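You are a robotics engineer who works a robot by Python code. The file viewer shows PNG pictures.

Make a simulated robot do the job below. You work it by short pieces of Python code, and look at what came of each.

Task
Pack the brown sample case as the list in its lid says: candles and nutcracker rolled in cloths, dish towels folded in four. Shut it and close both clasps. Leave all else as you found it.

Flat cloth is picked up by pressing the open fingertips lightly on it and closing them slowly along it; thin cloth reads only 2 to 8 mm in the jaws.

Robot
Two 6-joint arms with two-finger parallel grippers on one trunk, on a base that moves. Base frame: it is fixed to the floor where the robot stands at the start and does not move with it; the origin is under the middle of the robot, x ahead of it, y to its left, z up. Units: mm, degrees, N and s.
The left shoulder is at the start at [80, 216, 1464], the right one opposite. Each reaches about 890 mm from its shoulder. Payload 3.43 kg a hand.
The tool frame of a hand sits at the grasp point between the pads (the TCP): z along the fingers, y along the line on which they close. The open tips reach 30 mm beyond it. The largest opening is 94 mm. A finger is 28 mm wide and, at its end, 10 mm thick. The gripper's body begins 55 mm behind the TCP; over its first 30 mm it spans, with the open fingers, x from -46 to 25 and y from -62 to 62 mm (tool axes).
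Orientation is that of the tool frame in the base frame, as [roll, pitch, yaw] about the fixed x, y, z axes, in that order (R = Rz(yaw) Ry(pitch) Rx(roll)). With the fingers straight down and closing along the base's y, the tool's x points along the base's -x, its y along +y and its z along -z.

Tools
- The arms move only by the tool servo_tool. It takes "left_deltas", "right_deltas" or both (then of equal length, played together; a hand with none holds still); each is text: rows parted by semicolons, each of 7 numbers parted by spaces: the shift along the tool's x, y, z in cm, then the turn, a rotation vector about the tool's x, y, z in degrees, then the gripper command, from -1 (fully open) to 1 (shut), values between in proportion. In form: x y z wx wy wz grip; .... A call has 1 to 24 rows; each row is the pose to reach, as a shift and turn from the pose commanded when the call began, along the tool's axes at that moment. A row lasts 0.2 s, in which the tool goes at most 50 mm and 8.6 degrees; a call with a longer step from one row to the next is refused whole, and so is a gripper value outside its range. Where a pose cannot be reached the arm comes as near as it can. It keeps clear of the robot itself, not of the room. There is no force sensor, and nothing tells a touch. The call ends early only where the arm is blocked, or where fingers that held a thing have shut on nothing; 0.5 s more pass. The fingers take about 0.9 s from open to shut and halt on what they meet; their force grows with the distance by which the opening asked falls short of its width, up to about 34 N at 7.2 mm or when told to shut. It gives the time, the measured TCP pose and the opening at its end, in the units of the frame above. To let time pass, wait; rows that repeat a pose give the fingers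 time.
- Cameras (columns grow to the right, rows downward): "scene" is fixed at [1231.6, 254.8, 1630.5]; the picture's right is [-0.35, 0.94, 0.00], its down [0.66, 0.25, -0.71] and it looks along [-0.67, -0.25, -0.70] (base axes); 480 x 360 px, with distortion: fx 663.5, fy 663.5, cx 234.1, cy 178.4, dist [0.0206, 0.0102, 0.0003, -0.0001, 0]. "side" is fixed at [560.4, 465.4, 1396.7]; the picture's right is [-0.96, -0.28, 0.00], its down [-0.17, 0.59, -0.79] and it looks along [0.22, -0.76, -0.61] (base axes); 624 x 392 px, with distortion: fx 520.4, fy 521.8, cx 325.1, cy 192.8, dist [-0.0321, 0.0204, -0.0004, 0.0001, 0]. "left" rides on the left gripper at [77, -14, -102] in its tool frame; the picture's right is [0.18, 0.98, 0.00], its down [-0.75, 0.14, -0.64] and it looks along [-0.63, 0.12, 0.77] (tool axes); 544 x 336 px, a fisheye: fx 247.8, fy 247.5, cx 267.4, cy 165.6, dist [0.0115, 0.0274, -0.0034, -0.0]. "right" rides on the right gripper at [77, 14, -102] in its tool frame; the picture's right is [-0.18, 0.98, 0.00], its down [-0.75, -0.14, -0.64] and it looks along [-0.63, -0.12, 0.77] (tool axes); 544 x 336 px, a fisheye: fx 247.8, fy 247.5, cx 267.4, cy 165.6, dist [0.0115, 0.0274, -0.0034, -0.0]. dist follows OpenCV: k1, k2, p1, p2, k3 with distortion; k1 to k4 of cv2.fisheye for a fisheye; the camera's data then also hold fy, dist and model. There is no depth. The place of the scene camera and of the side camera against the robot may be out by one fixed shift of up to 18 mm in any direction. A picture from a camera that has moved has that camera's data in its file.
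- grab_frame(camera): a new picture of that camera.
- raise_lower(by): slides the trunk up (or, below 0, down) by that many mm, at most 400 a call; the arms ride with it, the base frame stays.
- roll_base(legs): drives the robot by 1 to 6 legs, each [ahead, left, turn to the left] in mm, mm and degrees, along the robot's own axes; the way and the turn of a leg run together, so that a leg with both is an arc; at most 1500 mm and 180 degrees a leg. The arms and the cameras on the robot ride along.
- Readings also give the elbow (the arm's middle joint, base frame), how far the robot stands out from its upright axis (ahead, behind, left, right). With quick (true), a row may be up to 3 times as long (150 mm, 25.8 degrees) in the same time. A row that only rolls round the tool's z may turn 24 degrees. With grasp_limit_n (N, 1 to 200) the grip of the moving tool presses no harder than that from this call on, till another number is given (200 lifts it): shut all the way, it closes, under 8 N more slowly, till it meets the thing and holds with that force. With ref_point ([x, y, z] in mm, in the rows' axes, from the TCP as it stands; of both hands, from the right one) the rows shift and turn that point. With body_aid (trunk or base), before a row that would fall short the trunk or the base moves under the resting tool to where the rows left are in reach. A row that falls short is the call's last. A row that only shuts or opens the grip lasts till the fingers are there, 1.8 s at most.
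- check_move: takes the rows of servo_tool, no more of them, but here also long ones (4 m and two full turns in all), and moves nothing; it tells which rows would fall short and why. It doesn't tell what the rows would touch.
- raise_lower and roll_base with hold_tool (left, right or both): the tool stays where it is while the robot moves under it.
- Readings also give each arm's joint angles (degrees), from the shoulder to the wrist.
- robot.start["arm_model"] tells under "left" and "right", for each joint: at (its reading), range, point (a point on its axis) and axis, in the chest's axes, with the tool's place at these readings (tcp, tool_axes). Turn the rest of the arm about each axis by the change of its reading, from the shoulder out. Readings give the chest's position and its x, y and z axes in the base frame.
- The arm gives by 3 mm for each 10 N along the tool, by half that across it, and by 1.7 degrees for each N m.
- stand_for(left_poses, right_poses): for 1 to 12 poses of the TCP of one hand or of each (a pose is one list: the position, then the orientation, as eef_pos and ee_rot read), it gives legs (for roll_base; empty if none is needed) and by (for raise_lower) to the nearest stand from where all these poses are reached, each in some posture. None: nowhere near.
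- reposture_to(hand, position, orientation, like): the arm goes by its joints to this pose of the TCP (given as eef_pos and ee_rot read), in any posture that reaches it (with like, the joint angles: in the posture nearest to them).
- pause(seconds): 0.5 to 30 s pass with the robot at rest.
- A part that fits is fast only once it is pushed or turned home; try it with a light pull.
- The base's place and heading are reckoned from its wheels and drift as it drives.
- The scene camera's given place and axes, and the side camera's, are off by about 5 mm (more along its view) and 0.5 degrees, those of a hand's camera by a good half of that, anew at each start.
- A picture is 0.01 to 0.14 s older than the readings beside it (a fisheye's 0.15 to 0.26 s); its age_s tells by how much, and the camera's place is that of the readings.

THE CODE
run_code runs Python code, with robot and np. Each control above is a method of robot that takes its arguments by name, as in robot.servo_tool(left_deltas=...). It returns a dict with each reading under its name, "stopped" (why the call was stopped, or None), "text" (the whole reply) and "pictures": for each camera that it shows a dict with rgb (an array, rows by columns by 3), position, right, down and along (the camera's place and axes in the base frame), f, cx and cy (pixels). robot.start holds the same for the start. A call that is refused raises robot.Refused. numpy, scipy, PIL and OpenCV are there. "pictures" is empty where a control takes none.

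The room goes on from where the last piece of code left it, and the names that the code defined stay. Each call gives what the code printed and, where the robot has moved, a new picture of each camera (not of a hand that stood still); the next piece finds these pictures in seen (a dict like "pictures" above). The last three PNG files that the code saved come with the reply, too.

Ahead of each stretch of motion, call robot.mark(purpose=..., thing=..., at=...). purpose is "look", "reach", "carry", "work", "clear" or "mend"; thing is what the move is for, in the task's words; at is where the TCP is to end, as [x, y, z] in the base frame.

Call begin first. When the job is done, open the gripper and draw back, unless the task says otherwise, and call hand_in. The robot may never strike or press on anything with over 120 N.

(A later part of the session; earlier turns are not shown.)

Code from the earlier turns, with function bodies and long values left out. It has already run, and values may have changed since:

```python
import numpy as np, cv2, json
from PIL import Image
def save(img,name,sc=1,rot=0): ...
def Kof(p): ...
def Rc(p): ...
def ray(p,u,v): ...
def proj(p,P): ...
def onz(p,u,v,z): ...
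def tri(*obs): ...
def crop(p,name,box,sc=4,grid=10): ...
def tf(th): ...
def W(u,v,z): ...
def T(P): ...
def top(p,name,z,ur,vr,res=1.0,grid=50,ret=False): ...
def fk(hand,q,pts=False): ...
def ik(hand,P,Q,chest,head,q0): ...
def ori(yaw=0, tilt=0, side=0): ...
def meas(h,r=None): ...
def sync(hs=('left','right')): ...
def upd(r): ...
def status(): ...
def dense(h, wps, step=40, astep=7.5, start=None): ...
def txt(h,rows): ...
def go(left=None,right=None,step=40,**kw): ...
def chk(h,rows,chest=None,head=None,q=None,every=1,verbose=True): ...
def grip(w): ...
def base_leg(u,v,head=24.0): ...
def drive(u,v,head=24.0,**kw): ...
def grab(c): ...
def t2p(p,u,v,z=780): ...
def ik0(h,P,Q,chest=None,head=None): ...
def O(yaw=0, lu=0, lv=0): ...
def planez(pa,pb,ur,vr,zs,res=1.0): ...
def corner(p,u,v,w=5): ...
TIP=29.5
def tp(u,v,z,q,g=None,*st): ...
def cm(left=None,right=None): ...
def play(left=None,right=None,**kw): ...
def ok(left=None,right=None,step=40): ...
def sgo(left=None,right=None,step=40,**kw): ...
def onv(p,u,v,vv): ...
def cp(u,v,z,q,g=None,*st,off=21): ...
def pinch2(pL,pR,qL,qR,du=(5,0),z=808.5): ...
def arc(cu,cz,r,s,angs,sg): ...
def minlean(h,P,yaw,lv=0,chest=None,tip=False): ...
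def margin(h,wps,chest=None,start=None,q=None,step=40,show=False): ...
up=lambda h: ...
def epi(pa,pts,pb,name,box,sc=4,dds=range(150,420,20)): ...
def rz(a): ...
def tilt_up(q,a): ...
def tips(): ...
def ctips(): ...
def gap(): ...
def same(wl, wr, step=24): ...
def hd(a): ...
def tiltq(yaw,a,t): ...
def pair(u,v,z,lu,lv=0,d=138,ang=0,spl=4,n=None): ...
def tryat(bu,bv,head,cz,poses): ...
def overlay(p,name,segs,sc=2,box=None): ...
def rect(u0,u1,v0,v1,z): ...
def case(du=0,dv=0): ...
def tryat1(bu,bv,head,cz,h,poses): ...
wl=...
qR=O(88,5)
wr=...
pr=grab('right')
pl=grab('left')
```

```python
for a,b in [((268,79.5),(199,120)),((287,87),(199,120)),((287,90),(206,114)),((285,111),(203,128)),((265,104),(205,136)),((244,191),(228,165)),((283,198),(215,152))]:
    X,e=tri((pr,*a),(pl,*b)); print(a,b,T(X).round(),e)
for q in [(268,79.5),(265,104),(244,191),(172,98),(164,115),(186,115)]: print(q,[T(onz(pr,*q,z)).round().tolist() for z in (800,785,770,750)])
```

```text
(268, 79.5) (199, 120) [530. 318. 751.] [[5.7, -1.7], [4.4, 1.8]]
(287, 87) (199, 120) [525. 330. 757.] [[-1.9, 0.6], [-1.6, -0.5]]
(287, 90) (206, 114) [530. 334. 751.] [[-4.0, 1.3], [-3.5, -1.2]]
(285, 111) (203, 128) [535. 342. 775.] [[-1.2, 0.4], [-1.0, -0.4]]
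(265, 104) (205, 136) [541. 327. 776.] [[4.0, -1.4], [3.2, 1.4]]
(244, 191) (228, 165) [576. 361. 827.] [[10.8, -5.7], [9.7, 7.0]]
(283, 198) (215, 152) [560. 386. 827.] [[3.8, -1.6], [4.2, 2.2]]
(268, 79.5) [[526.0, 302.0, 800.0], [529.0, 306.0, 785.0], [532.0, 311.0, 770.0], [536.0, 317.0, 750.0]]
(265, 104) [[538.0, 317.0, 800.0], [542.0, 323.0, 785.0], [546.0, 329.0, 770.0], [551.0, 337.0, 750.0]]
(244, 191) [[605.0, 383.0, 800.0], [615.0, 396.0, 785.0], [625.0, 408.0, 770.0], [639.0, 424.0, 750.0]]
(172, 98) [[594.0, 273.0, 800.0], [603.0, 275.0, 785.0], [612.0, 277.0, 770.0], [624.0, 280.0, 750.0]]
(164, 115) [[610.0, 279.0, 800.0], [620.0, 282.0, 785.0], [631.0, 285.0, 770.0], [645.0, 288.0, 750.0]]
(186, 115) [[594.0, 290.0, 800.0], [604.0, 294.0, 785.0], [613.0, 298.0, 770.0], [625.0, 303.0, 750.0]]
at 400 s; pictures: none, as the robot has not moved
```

```python
qR=O(64,10,-4)
robot.mark(purpose='reach',thing='white dish towel',at=W(530,333,792).tolist())
wr=[tp(529,328,805,qR,grip(38),-2),tp(535,330,763,qR,None,-3),(None,None,None,-1),tp(533,331,763,qR,1,-5),(None,None,1,-2)]
print(margin('right',wr))
sgo(None,wr,grasp_limit_n=200); status()
pr=grab('right'); pl=grab('left')
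crop(pr,'rc.png',(110,30,380,220),sc=4)
```

```text
{'n': 13, 'err': np.float64(0.0), 'j4': (np.float64(106.0), np.float64(113.6)), 'j6': (np.float64(-109.0), np.float64(-94.6)), 'j5': (np.float64(-8.1), np.float64(-3.8)), 'j7': (np.float64(-45.9), np.float64(-39.4)), 'end': [-25.3, -4.1, 0.0, 106.2, -7.9, -94.7, -39.4]}
left T [589.5 431.8 849.5] cmd [590.  431.1 849.4] rot err 0.4 w 3.3 q [-18.0, 10.0, 0.0, 98.0, 21.2, -99.8, -66.7]
right T [527.1 332.9 791.5] cmd [527.9 333.1 792. ] rot err 0.2 w 0.0 q [-25.6, -4.2, 0.0, 106.2, -8.0, -94.8, -39.2]
base T [113.8 423.5] head 24.1 chest z 1327.1 t 404.0 stopped None
at 404 s; pictures: scene, right, side, rc.png
```

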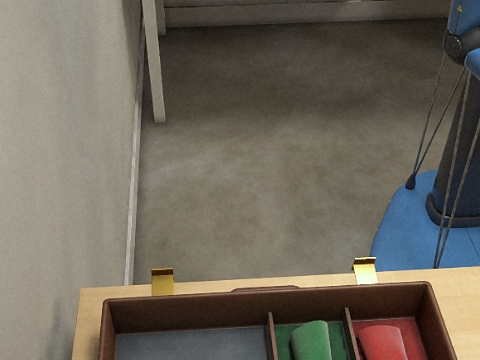

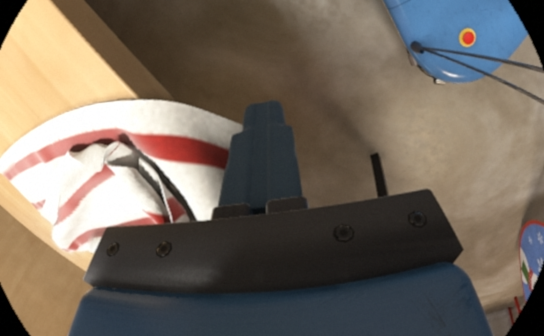

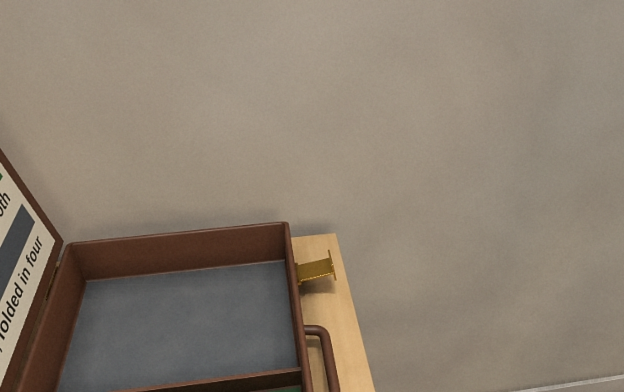

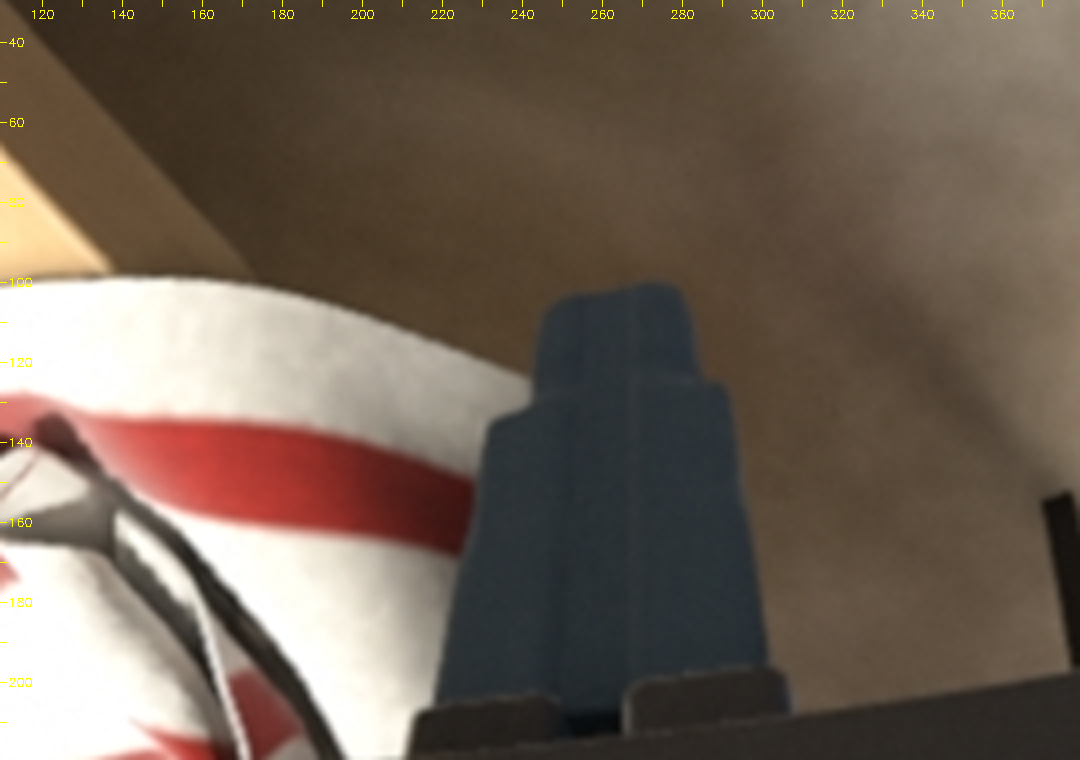

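```python
crop(pl,'lc.png',(150,60,290,220),sc=7)
print(proj(pl,meas('right')[0]+TIP*meas('right')[1][:,2]))
```

```text
[[202.39500939 123.87109312]]
at 404 s; pictures: lc.png
```

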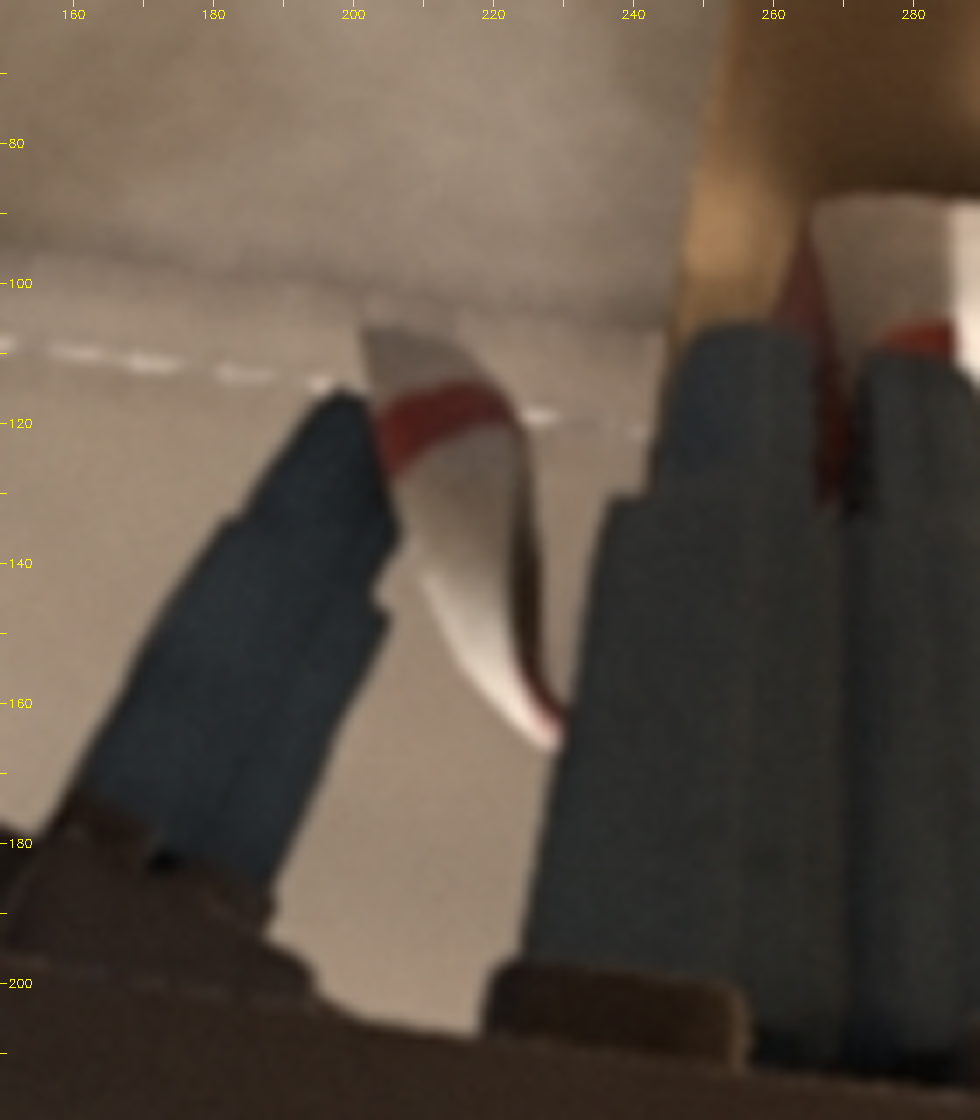

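```python
robot.mark(purpose='mend',thing='white dish towel',at=W(742,226,812).tolist())
qR=O(72,6,0)
wr=[tp(528,325,812,O(66,10),1,-2),tp(600,272,822,qR,1,-3),tp(640,256,800,qR,1,-2),tp(640,256,781.5,qR,1,-2),(None,None,None,-1),tp(742,226,781.5,qR,1,-7),tp(742,226,815,qR,1,-2),tp(690,262,842,O(85,3),grip(40),-3),tp(632,298,845,O(100,3),grip(44),-3)]
wl=[(None,None,None,-10),tp(692,392,812,O(-90,0,-22),1,-7),tp(692,400,800,O(-90,0,-22),1,-2)]
print(margin('right',wr),margin('left',wl))
sgo(wl,wr); status()
pr=grab('right'); pl=grab('left')
crop(pr,'rc.png',(110,30,380,220),sc=4)
top(pr,'rt.png',785,(560,820),(190,420),res=0.27,grid=20)
```

```text
{'n': 25, 'err': np.float64(0.0), 'j4': (np.float64(66.9), np.float64(116.1)), 'j6': (np.float64(-110.6), np.float64(-88.9)), 'j5': (np.float64(-5.9), np.float64(-0.2)), 'j7': (np.float64(-88.1), np.float64(-42.3)), 'end': [-12.1, 14.8, 0.0, 98.8, -0.7, -110.6, -88.1]} {'n': 19, 'err': np.float64(0.0), 'j4': (np.float64(68.3), np.float64(97.3)), 'j6': (np.float64(-99.9), np.float64(-89.1)), 'j5': (np.float64(20.9), np.float64(21.2)), 'j7': (np.float64(-72.3), np.float64(-66.7)), 'end': [-16.9, 27.4, 0.0, 68.3, 21.0, -89.1, -72.3]}
left T [691.3 410.3 827.4] cmd [692.  411.1 827.4] rot err 0.4 w 3.3 q [-16.7, 26.8, 0.0, 69.2, 21.1, -89.1, -72.1]
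right T [629.1 298.1 874. ] cmd [630.5 298.  874.5] rot err 0.3 w 43.6 q [-12.4, 14.5, 0.0, 99.1, -0.8, -110.5, -87.7]
base T [113.8 423.5] head 24.1 chest z 1327.1 t 411.1 stopped None
at 411 s; pictures: scene, right, left, side, rc.png, rt.png
```

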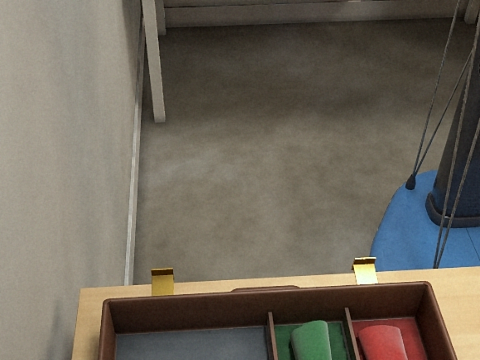

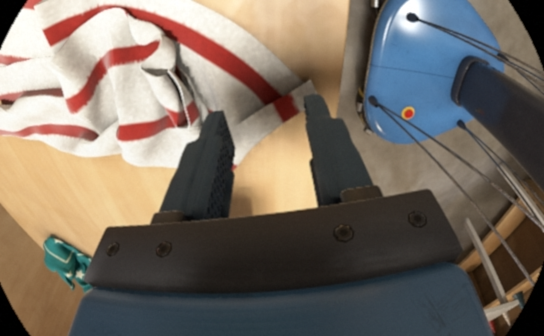

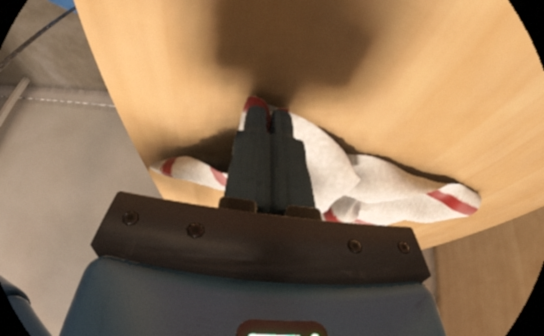

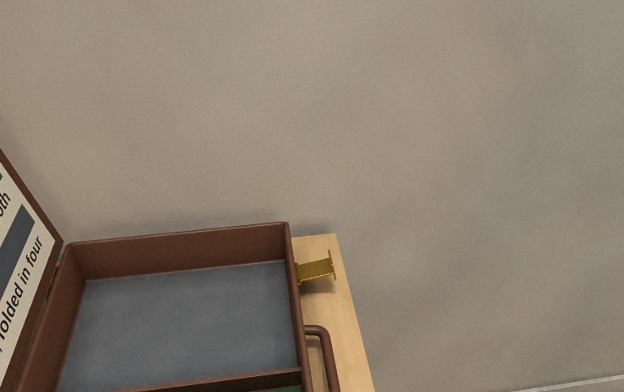

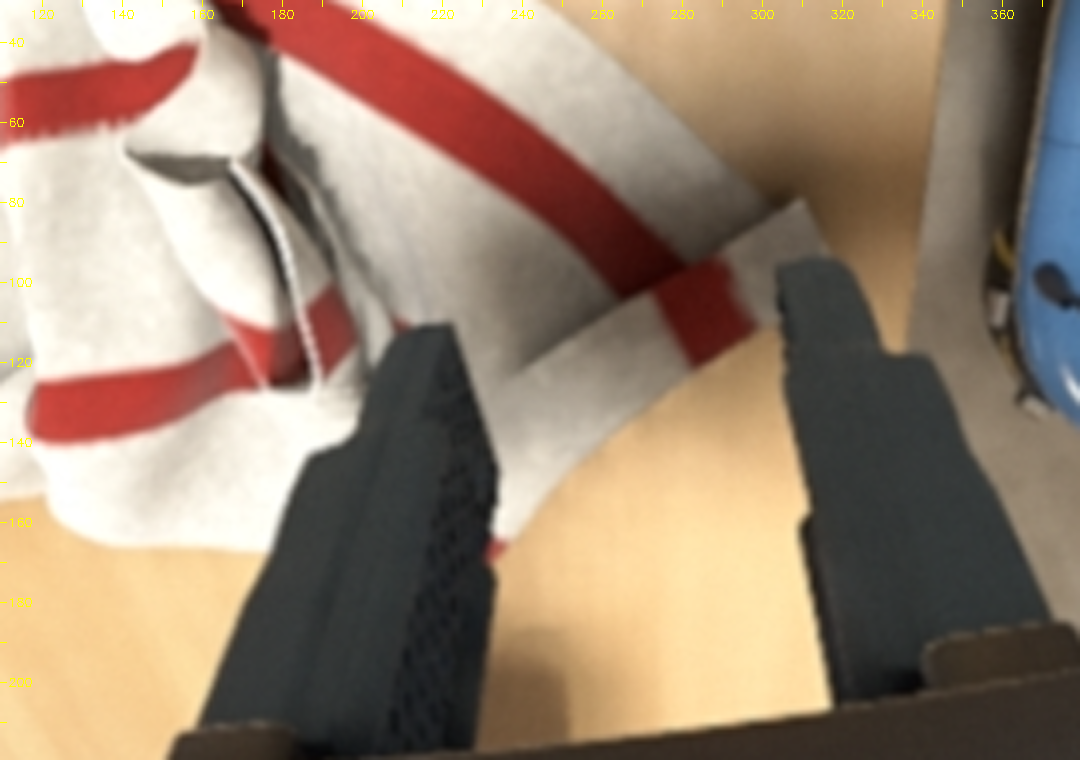

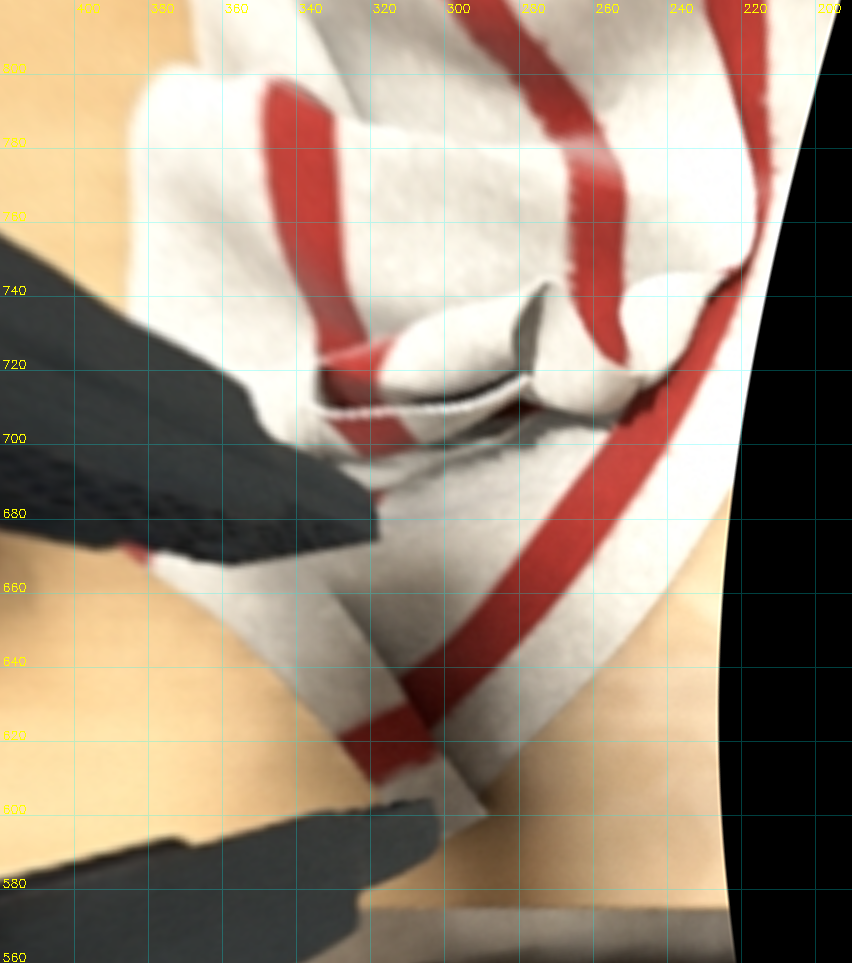

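```python
qR=O(45,1,-1); c=np.array([611.,315.])
robot.mark(purpose='reach',thing='white dish towel',at=W(*c,809).tolist())
wr=[tp(*c,815,O(55,2),grip(44),-6),tp(*c,790,qR,None,-2),tp(*c,779.8,qR,None,-2),(None,None,None,-1),tp(*c,779.3,qR,1,-7),(None,None,1,-2)]
wl=[(None,None,grip(24),-3),tp(692,410,830,O(-90,0,-18),grip(40),-2),tp(715,440,860,O(-90,0,-12),grip(60),-3)]
print(margin('right',wr),margin('left',wl))
sgo(wl,wr,grasp_limit_n=200); status()
robot.mark(purpose='work',thing='white dish towel',at=W(590,250,840).tolist())
wr=[tp(605,305,805,O(50,8,4),1,-2),tp(590,255,812,O(66,24,14),1,-4)]
wl=[tp(722,400,858,O(-90,0,-8),grip(60),-2),tp(735,330,855,O(-90,0,-4),grip(64),-4)]
print(margin('right',wr),margin('left',wl))
sgo(wl,wr); status()
pr=grab('right'); pl=grab('left')
crop(pl,'lc.png',(150,40,400,220),sc=4)
top(pl,'lt.png',790,(600,860),(190,420),res=0.27,grid=20)
```

```text
{'n': 20, 'err': np.float64(0.0), 'j4': (np.float64(91.3), np.float64(98.6)), 'j6': (np.float64(-110.1), np.float64(-102.1)), 'j5': (np.float64(-1.3), np.float64(-0.5)), 'j7': (np.float64(-80.1), np.float64(-29.9)), 'end': [-15.3, 11.5, 0.0, 91.3, -1.3, -102.1, -29.9]} {'n': 8, 'err': np.float64(0.0), 'j4': (np.float64(68.4), np.float64(73.9)), 'j6': (np.float64(-101.8), np.float64(-89.2)), 'j5': (np.float64(11.8), np.float64(21.0)), 'j7': (np.float64(-72.4), np.float64(-70.0)), 'end': [-16.0, 32.3, 0.0, 73.1, 11.8, -101.8, -71.3]}
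left T [714.4 446.2 888.8] cmd [715.  446.1 888.9] rot err 0.2 w 60.3 q [-15.8, 32.0, 0.0, 73.6, 11.9, -101.9, -71.2]
right T [609.5 315.4 811.3] cmd [610.5 315.5 808.8] rot err 0.2 w 5.7 q [-15.4, 11.5, 0.0, 91.8, -1.2, -102.4, -29.8]
base T [113.8 423.5] head 24.1 chest z 1327.1 t 421.9 stopped None
{'n': 6, 'err': np.float64(0.0), 'j4': (np.float64(97.3), np.float64(114.6)), 'j6': (np.float64(-101.1), np.float64(-83.4)), 'j5': (np.float64(0.3), np.float64(14.7)), 'j7': (np.float64(-69.2), np.float64(-33.6)), 'end': [1.6, -7.7, 0.0, 114.6, 14.7, -83.4, -69.2]} {'n': 6, 'err': np.float64(0.0), 'j4': (np.float64(43.7), np.float64(69.3)), 'j6': (np.float64(-100.5), np.float64(-90.2)), 'j5': (np.float64(3.5), np.float64(9.6)), 'j7': (np.float64(-69.3), np.float64(-61.6)), 'end': [-28.4, 48.4, 0.0, 43.7, 3.5, -90.2, -61.6]}
left T [734.1 331.5 884.4] cmd [735.  332.1 884.4] rot err 0.2 w 63.3 q [-28.3, 47.7, 0.0, 45.2, 3.6, -90.8, -61.6]
right T [577.7 247.7 838.1] cmd [578.4 247.9 838.1] rot err 0.2 w 2.5 q [1.3, -7.9, 0.0, 114.8, 14.5, -83.3, -69.2]
base T [113.8 423.4] head 24.1 chest z 1327.1 t 423.7 stopped None
at 424 s; pictures: scene, right, left, side, lc.png, lt.png
```

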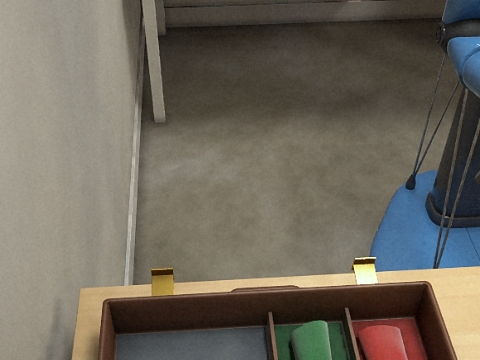

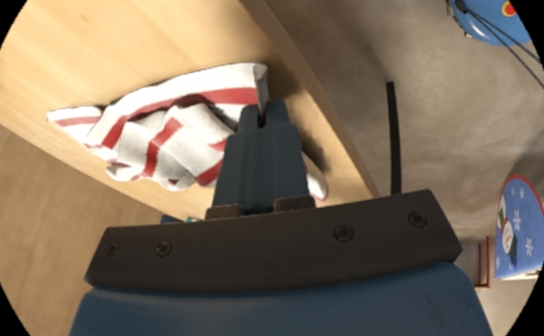

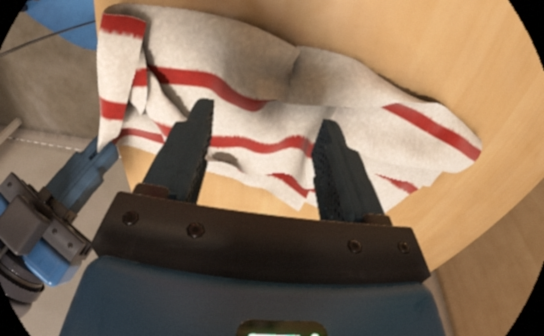

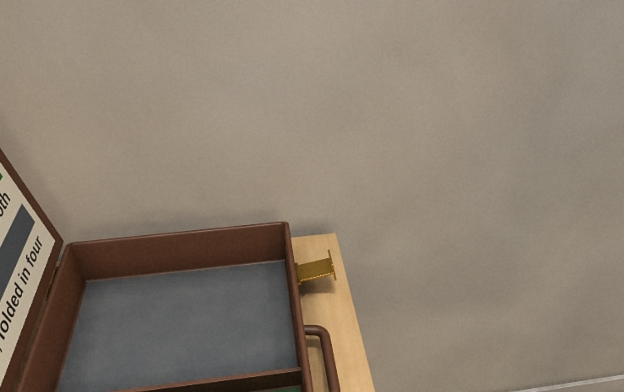

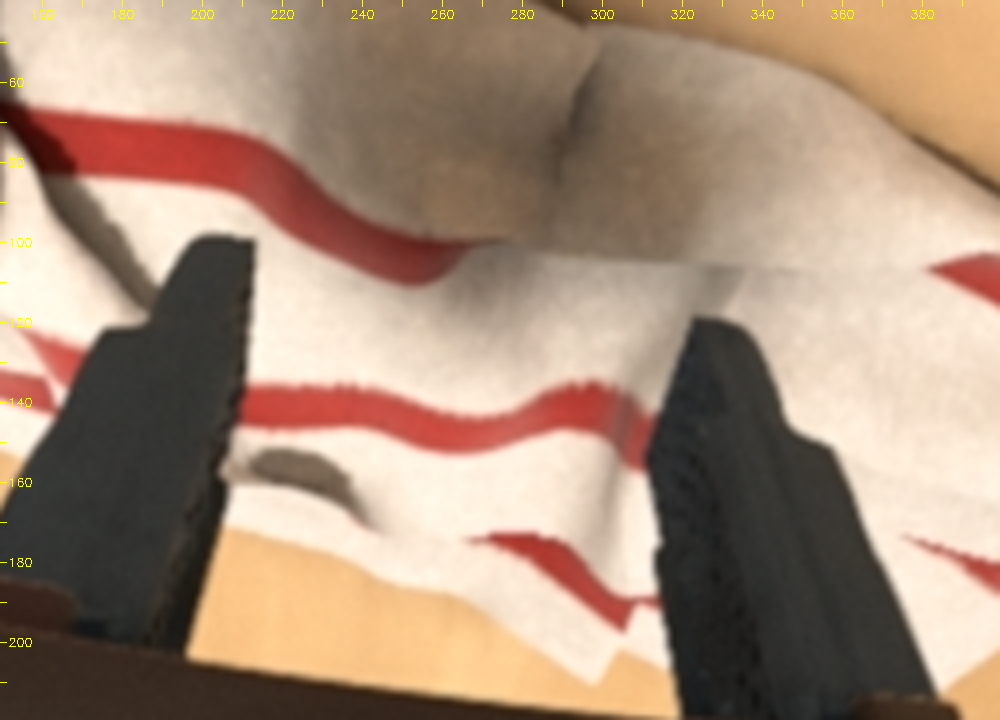

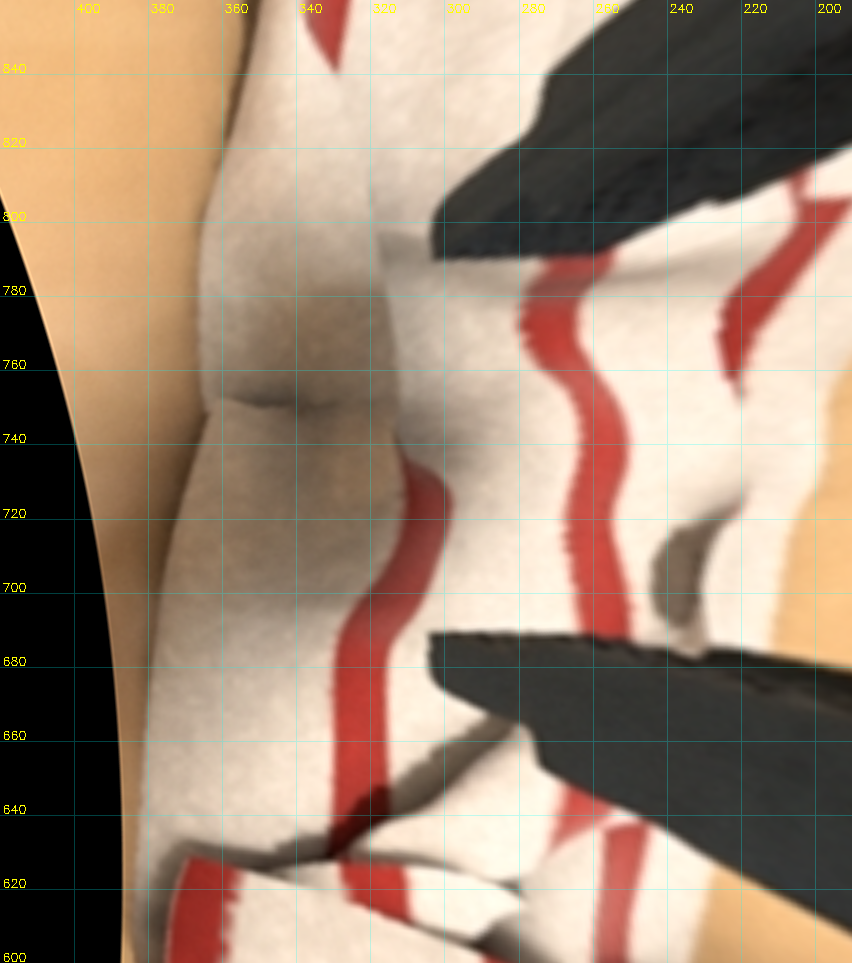

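```python
robot.mark(purpose='reach',thing='white dish towel',at=W(672,300,880).tolist())
sgo([tp(672,305,852,O(-90,-4,-6),grip(76),-3),(None,None,None,-1)],[tp(575,228,812,O(66,30,22),1,-3)]); status()
pr=grab('right'); pl=grab('left')
crop(pl,'lc.png',(130,30,380,220),sc=4)
top(pl,'lt.png',790,(560,800),(170,400),res=0.27,grid=20)
crop(pr,'rc.png',(90,50,340,220),sc=4)
```

```text
left T [673.4 307.8 881.9] cmd [674.  308.1 881.3] rot err 0.2 w 76.3 q [-31.9, 39.8, 0.0, 59.2, 7.3, -99.0, -56.7]
right T [560.4 216.5 835.1] cmd [561.3 216.9 835.7] rot err 0.2 w 2.5 q [13.7, -12.1, 0.0, 115.0, 28.8, -79.9, -85.0]
base T [113.8 423.5] head 24.1 chest z 1327.1 t 425.0 stopped None
at 425 s; pictures: scene, right, left, side, lc.png, lt.png, rc.png
```

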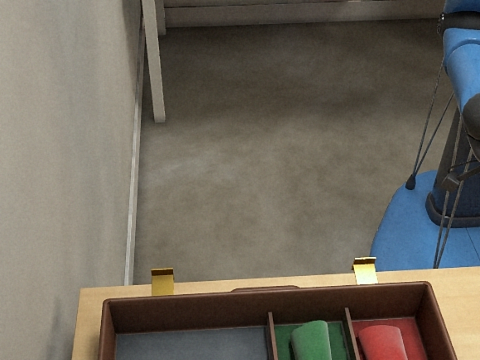

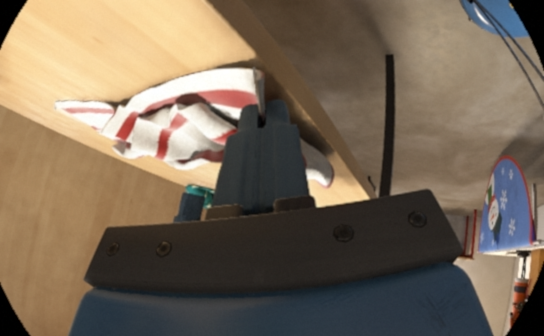

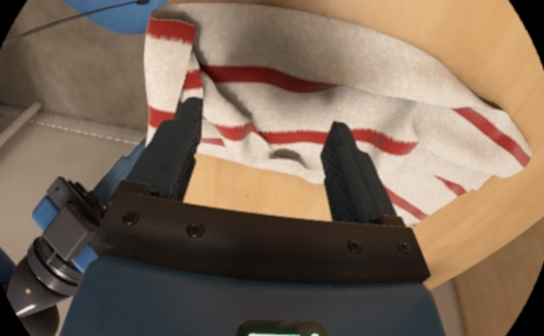

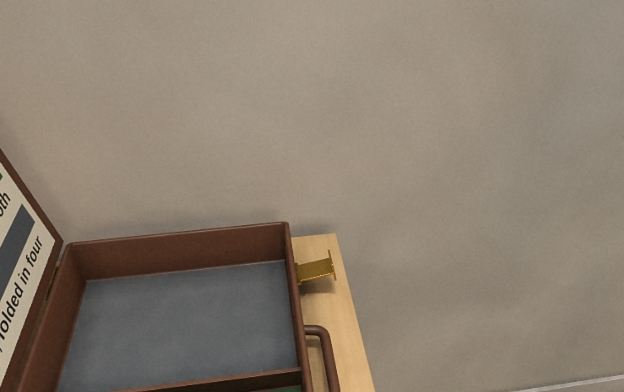

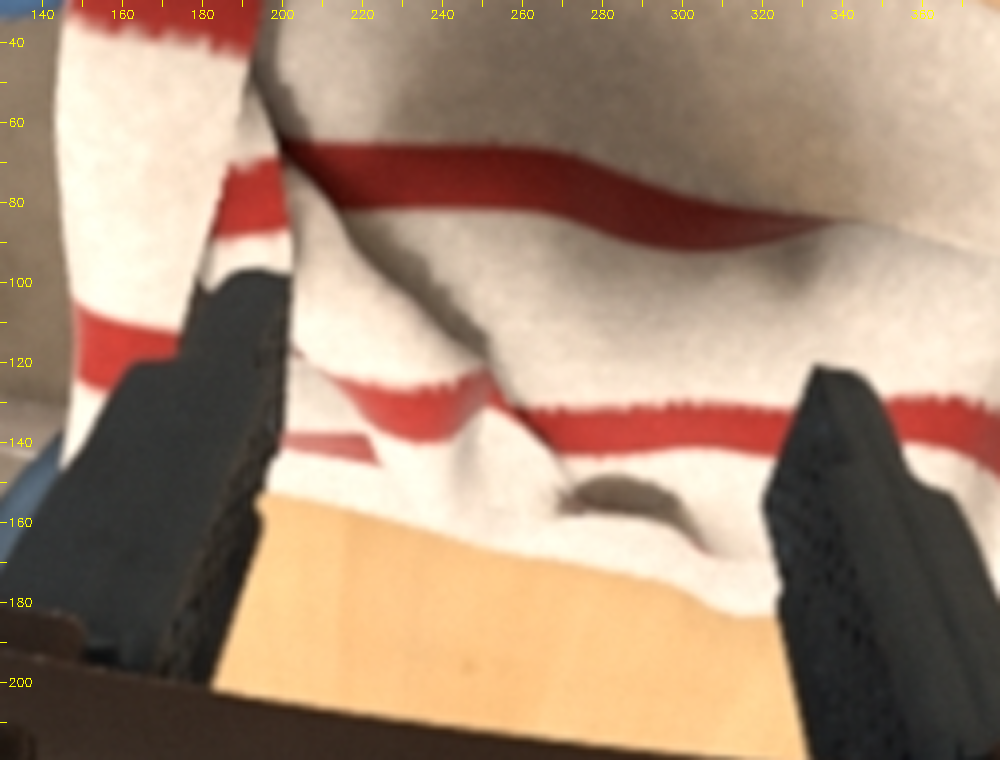

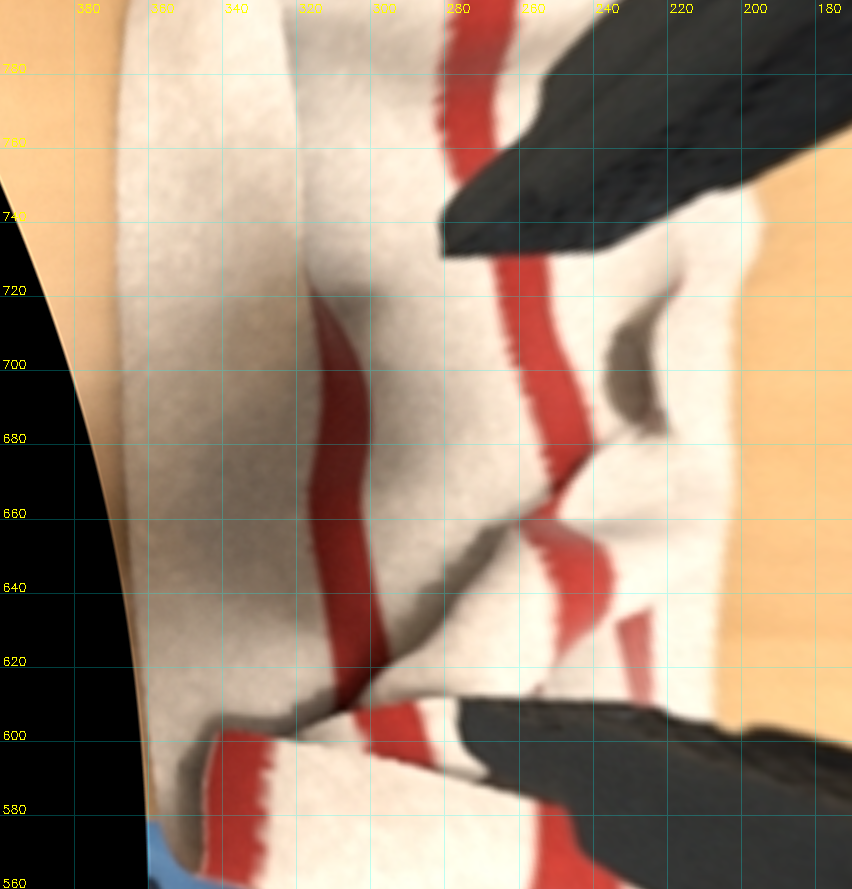

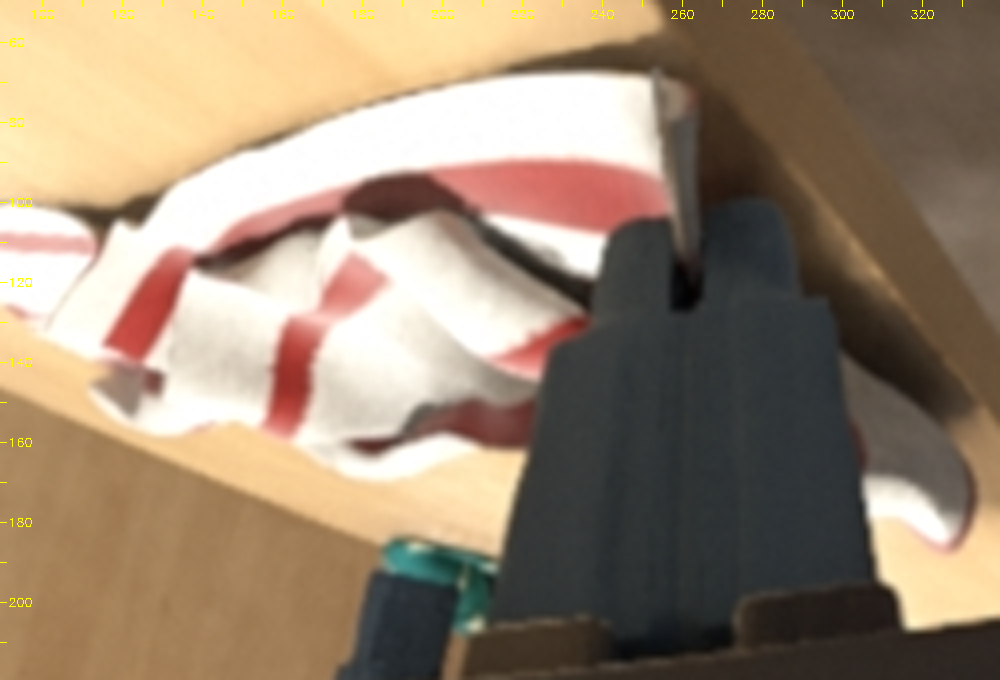

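```python
crop(pl,'lc.png',(190,100,320,190),sc=8)
im=np.array(Image.open('lc.png')).astype(float); im=np.clip((im-170)*3,0,255).astype(np.uint8); Image.fromarray(im).save('lc2.png')
d=ray(pr,201,101)
for t in range(130,200,8):
    P=pr['position']+d*t; print(T(P).round(),proj(pl,P).round(1))
print(T(tri((pr,235,130),(pl,220,133))[0]),tri((pr,235,130),(pl,220,133))[1])
print(T(tri((pr,177,104),(pl,272,156))[0]),tri((pr,177,104),(pl,272,156))[1])
```

```text
[586. 184. 819.] [[172.3 182.5]]
[592. 188. 815.] [[178.1 178.9]]
[598. 192. 812.] [[184.1 175.3]]
[604. 196. 808.] [[190.2 171.6]]
[610. 200. 805.] [[196.4 167.9]]
[616. 204. 802.] [[202.7 164.1]]
[622. 208. 798.] [[209.1 160.4]]
[628. 212. 795.] [[215.5 156.6]]
[634. 216. 791.] [[222.1 152.7]]
[629.89237898 251.10922106 799.6       ] [[-4.0, 0.4], [-2.2, -2.9]]
[684.23445772 221.22246014 784.1       ] [[-3.1, 1.0], [-1.2, -2.7]]
at 425 s; pictures: lc.png, lc2.png
```

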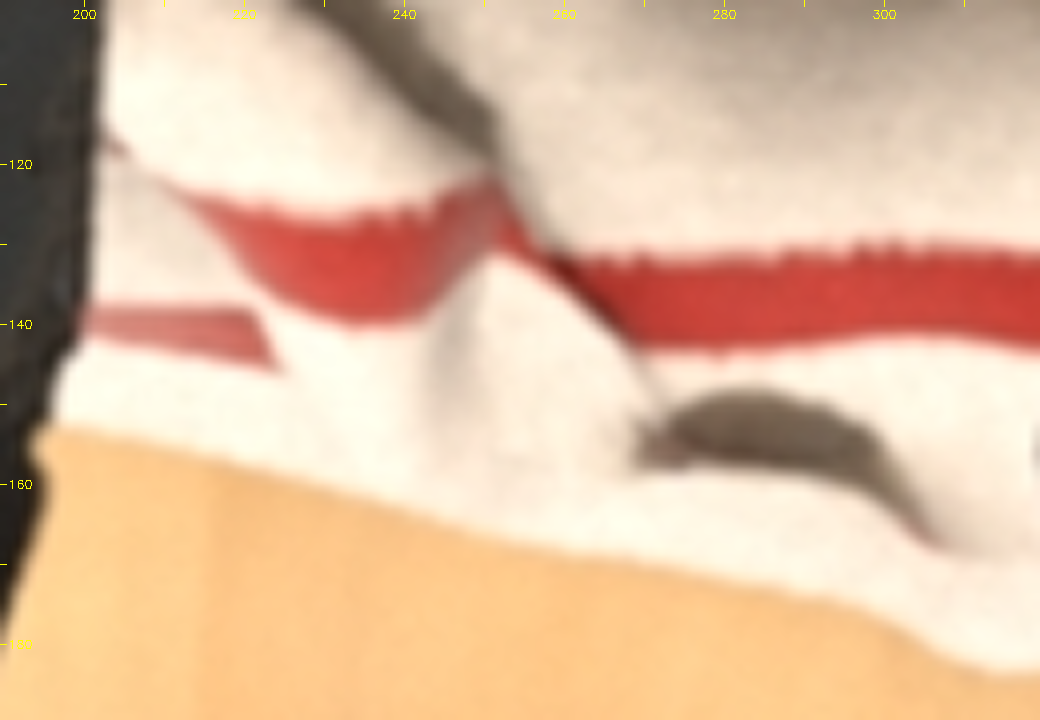

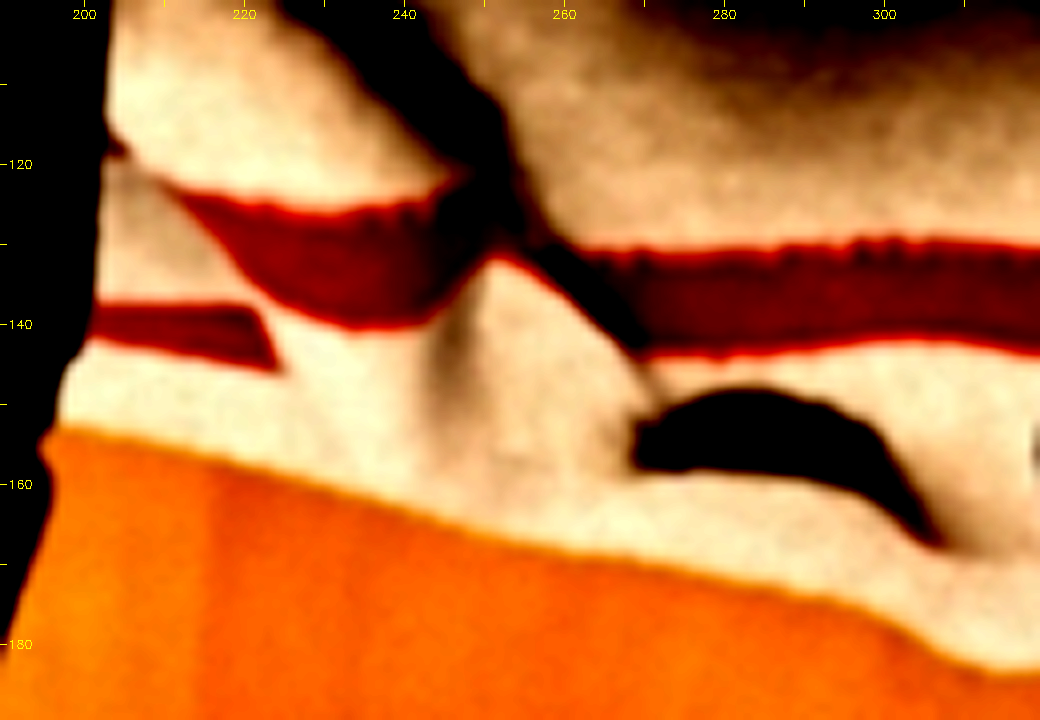

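```python
qL=O(-90,0,-12); c=np.array([662.,237.])
robot.mark(purpose='reach',thing='white dish towel',at=W(*c,812).tolist())
wl=[tp(664,250,822,qL,grip(28),-4),tp(*c,796,qL,None,-2),tp(*c,783.5,qL,None,-2),(None,None,None,-1),tp(*c,783.5,qL,1,-5),(None,None,1,-2),tp(668,258,835,qL,1,-3)]
wr=[tp(577,226,798,O(66,42,22),1,-3)]
print(margin('right',wr),margin('left',wl))
sgo(wl,wr,grasp_limit_n=200); status()
pr=grab('right'); pl=grab('left')
save(np.vstack([pl['rgb'],pr['rgb']]),'lr.png',2)
```

```text
{'n': 3, 'err': np.float64(0.0), 'j4': (np.float64(112.2), np.float64(114.4)), 'j6': (np.float64(-74.7), np.float64(-64.2)), 'j5': (np.float64(30.7), np.float64(36.2)), 'j7': (np.float64(-97.7), np.float64(-88.6)), 'end': [16.2, -17.5, 0.0, 112.2, 36.2, -64.2, -97.7]} {'n': 19, 'err': np.float64(0.0), 'j4': (np.float64(40.4), np.float64(57.4)), 'j6': (np.float64(-95.7), np.float64(-76.2)), 'j5': (np.float64(8.0), np.float64(9.9)), 'j7': (np.float64(-56.0), np.float64(-54.3)), 'end': [-35.0, 39.2, 0.0, 56.5, 9.8, -88.8, -54.7]}
left T [667.8 264.1 864.2] cmd [668.  264.1 863.9] rot err 0.4 w 0.0 q [-34.9, 38.6, 0.0, 57.7, 9.7, -89.0, -54.4]
right T [557.9 214.6 817.7] cmd [558.7 214.9 818.3] rot err 0.1 w 2.5 q [16.1, -17.6, 0.0, 112.2, 36.4, -64.1, -98.0]
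base T [113.8 423.5] head 24.1 chest z 1327.0 t 430.7 stopped None
at 431 s; pictures: scene, right, left, side, lr.png
```

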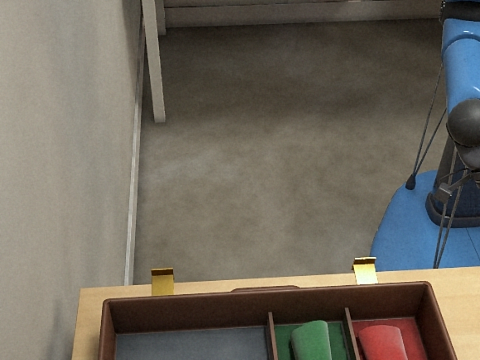

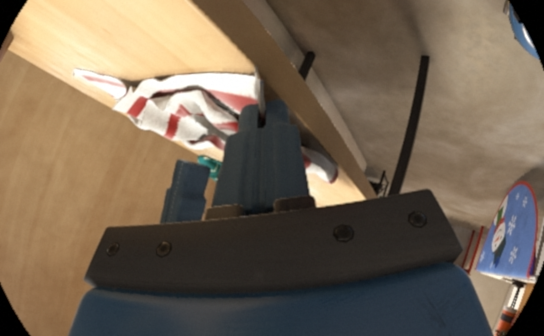

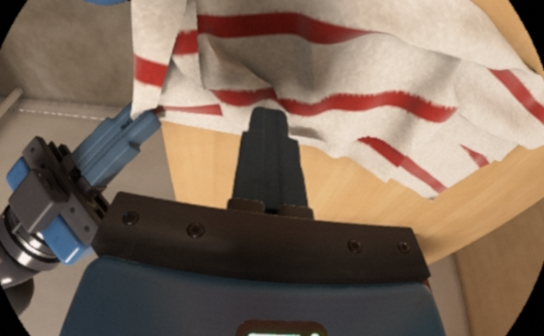

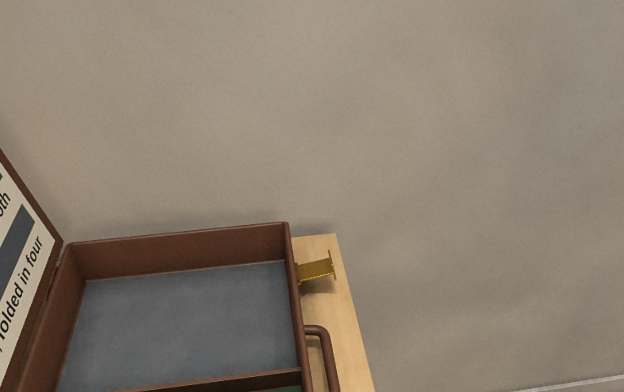

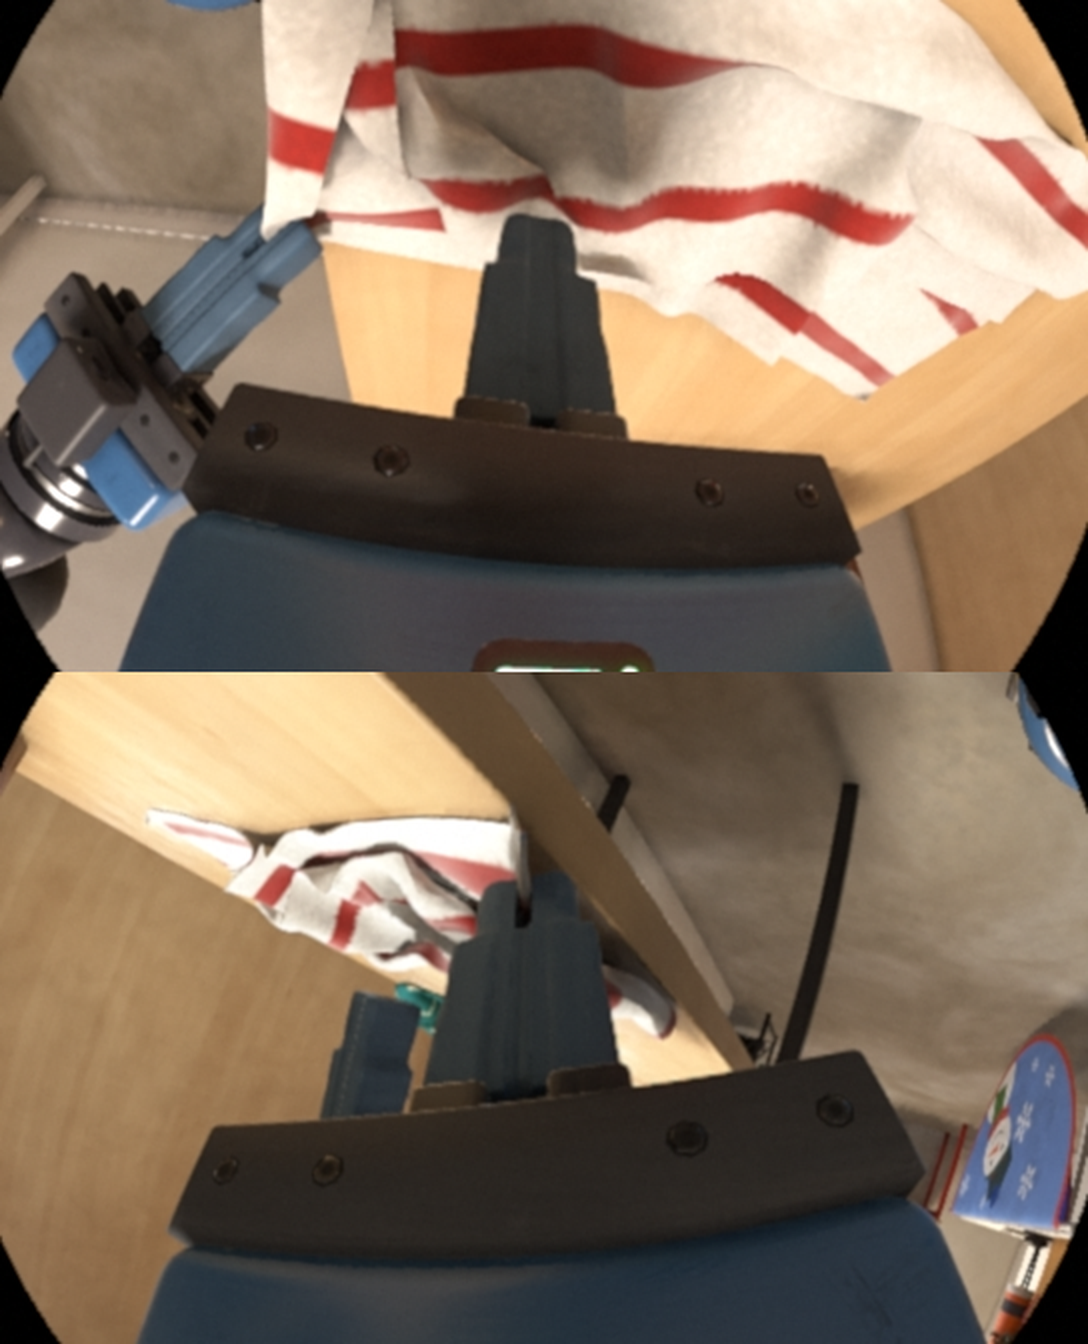

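```python
robot.mark(purpose='mend',thing='white dish towel',at=W(656,243,840).tolist())
sgo([tp(657,242,812,qL,grip(34),-3),(None,None,None,-2)],None); status()
pr=grab('right'); pl=grab('left')
top(pl,'lt.png',787,(600,740),(180,320),res=0.16,grid=20)
crop(pr,'rc.png',(130,60,260,160),sc=7)
```

```text
left T [656.8 247.8 841. ] cmd [657.  248.1 840.9] rot err 0.2 w 33.8 q [-36.9, 39.2, 0.0, 52.5, 9.5, -84.2, -53.2]
right T [557.8 214.7 817.8] cmd [558.7 214.9 818.3] rot err 0.2 w 2.5 q [16.1, -17.6, 0.0, 112.2, 36.4, -64.1, -98.0]
base T [113.8 423.5] head 24.1 chest z 1327.1 t 431.8 stopped None
at 432 s; pictures: scene, left, side, lt.png, rc.png
```

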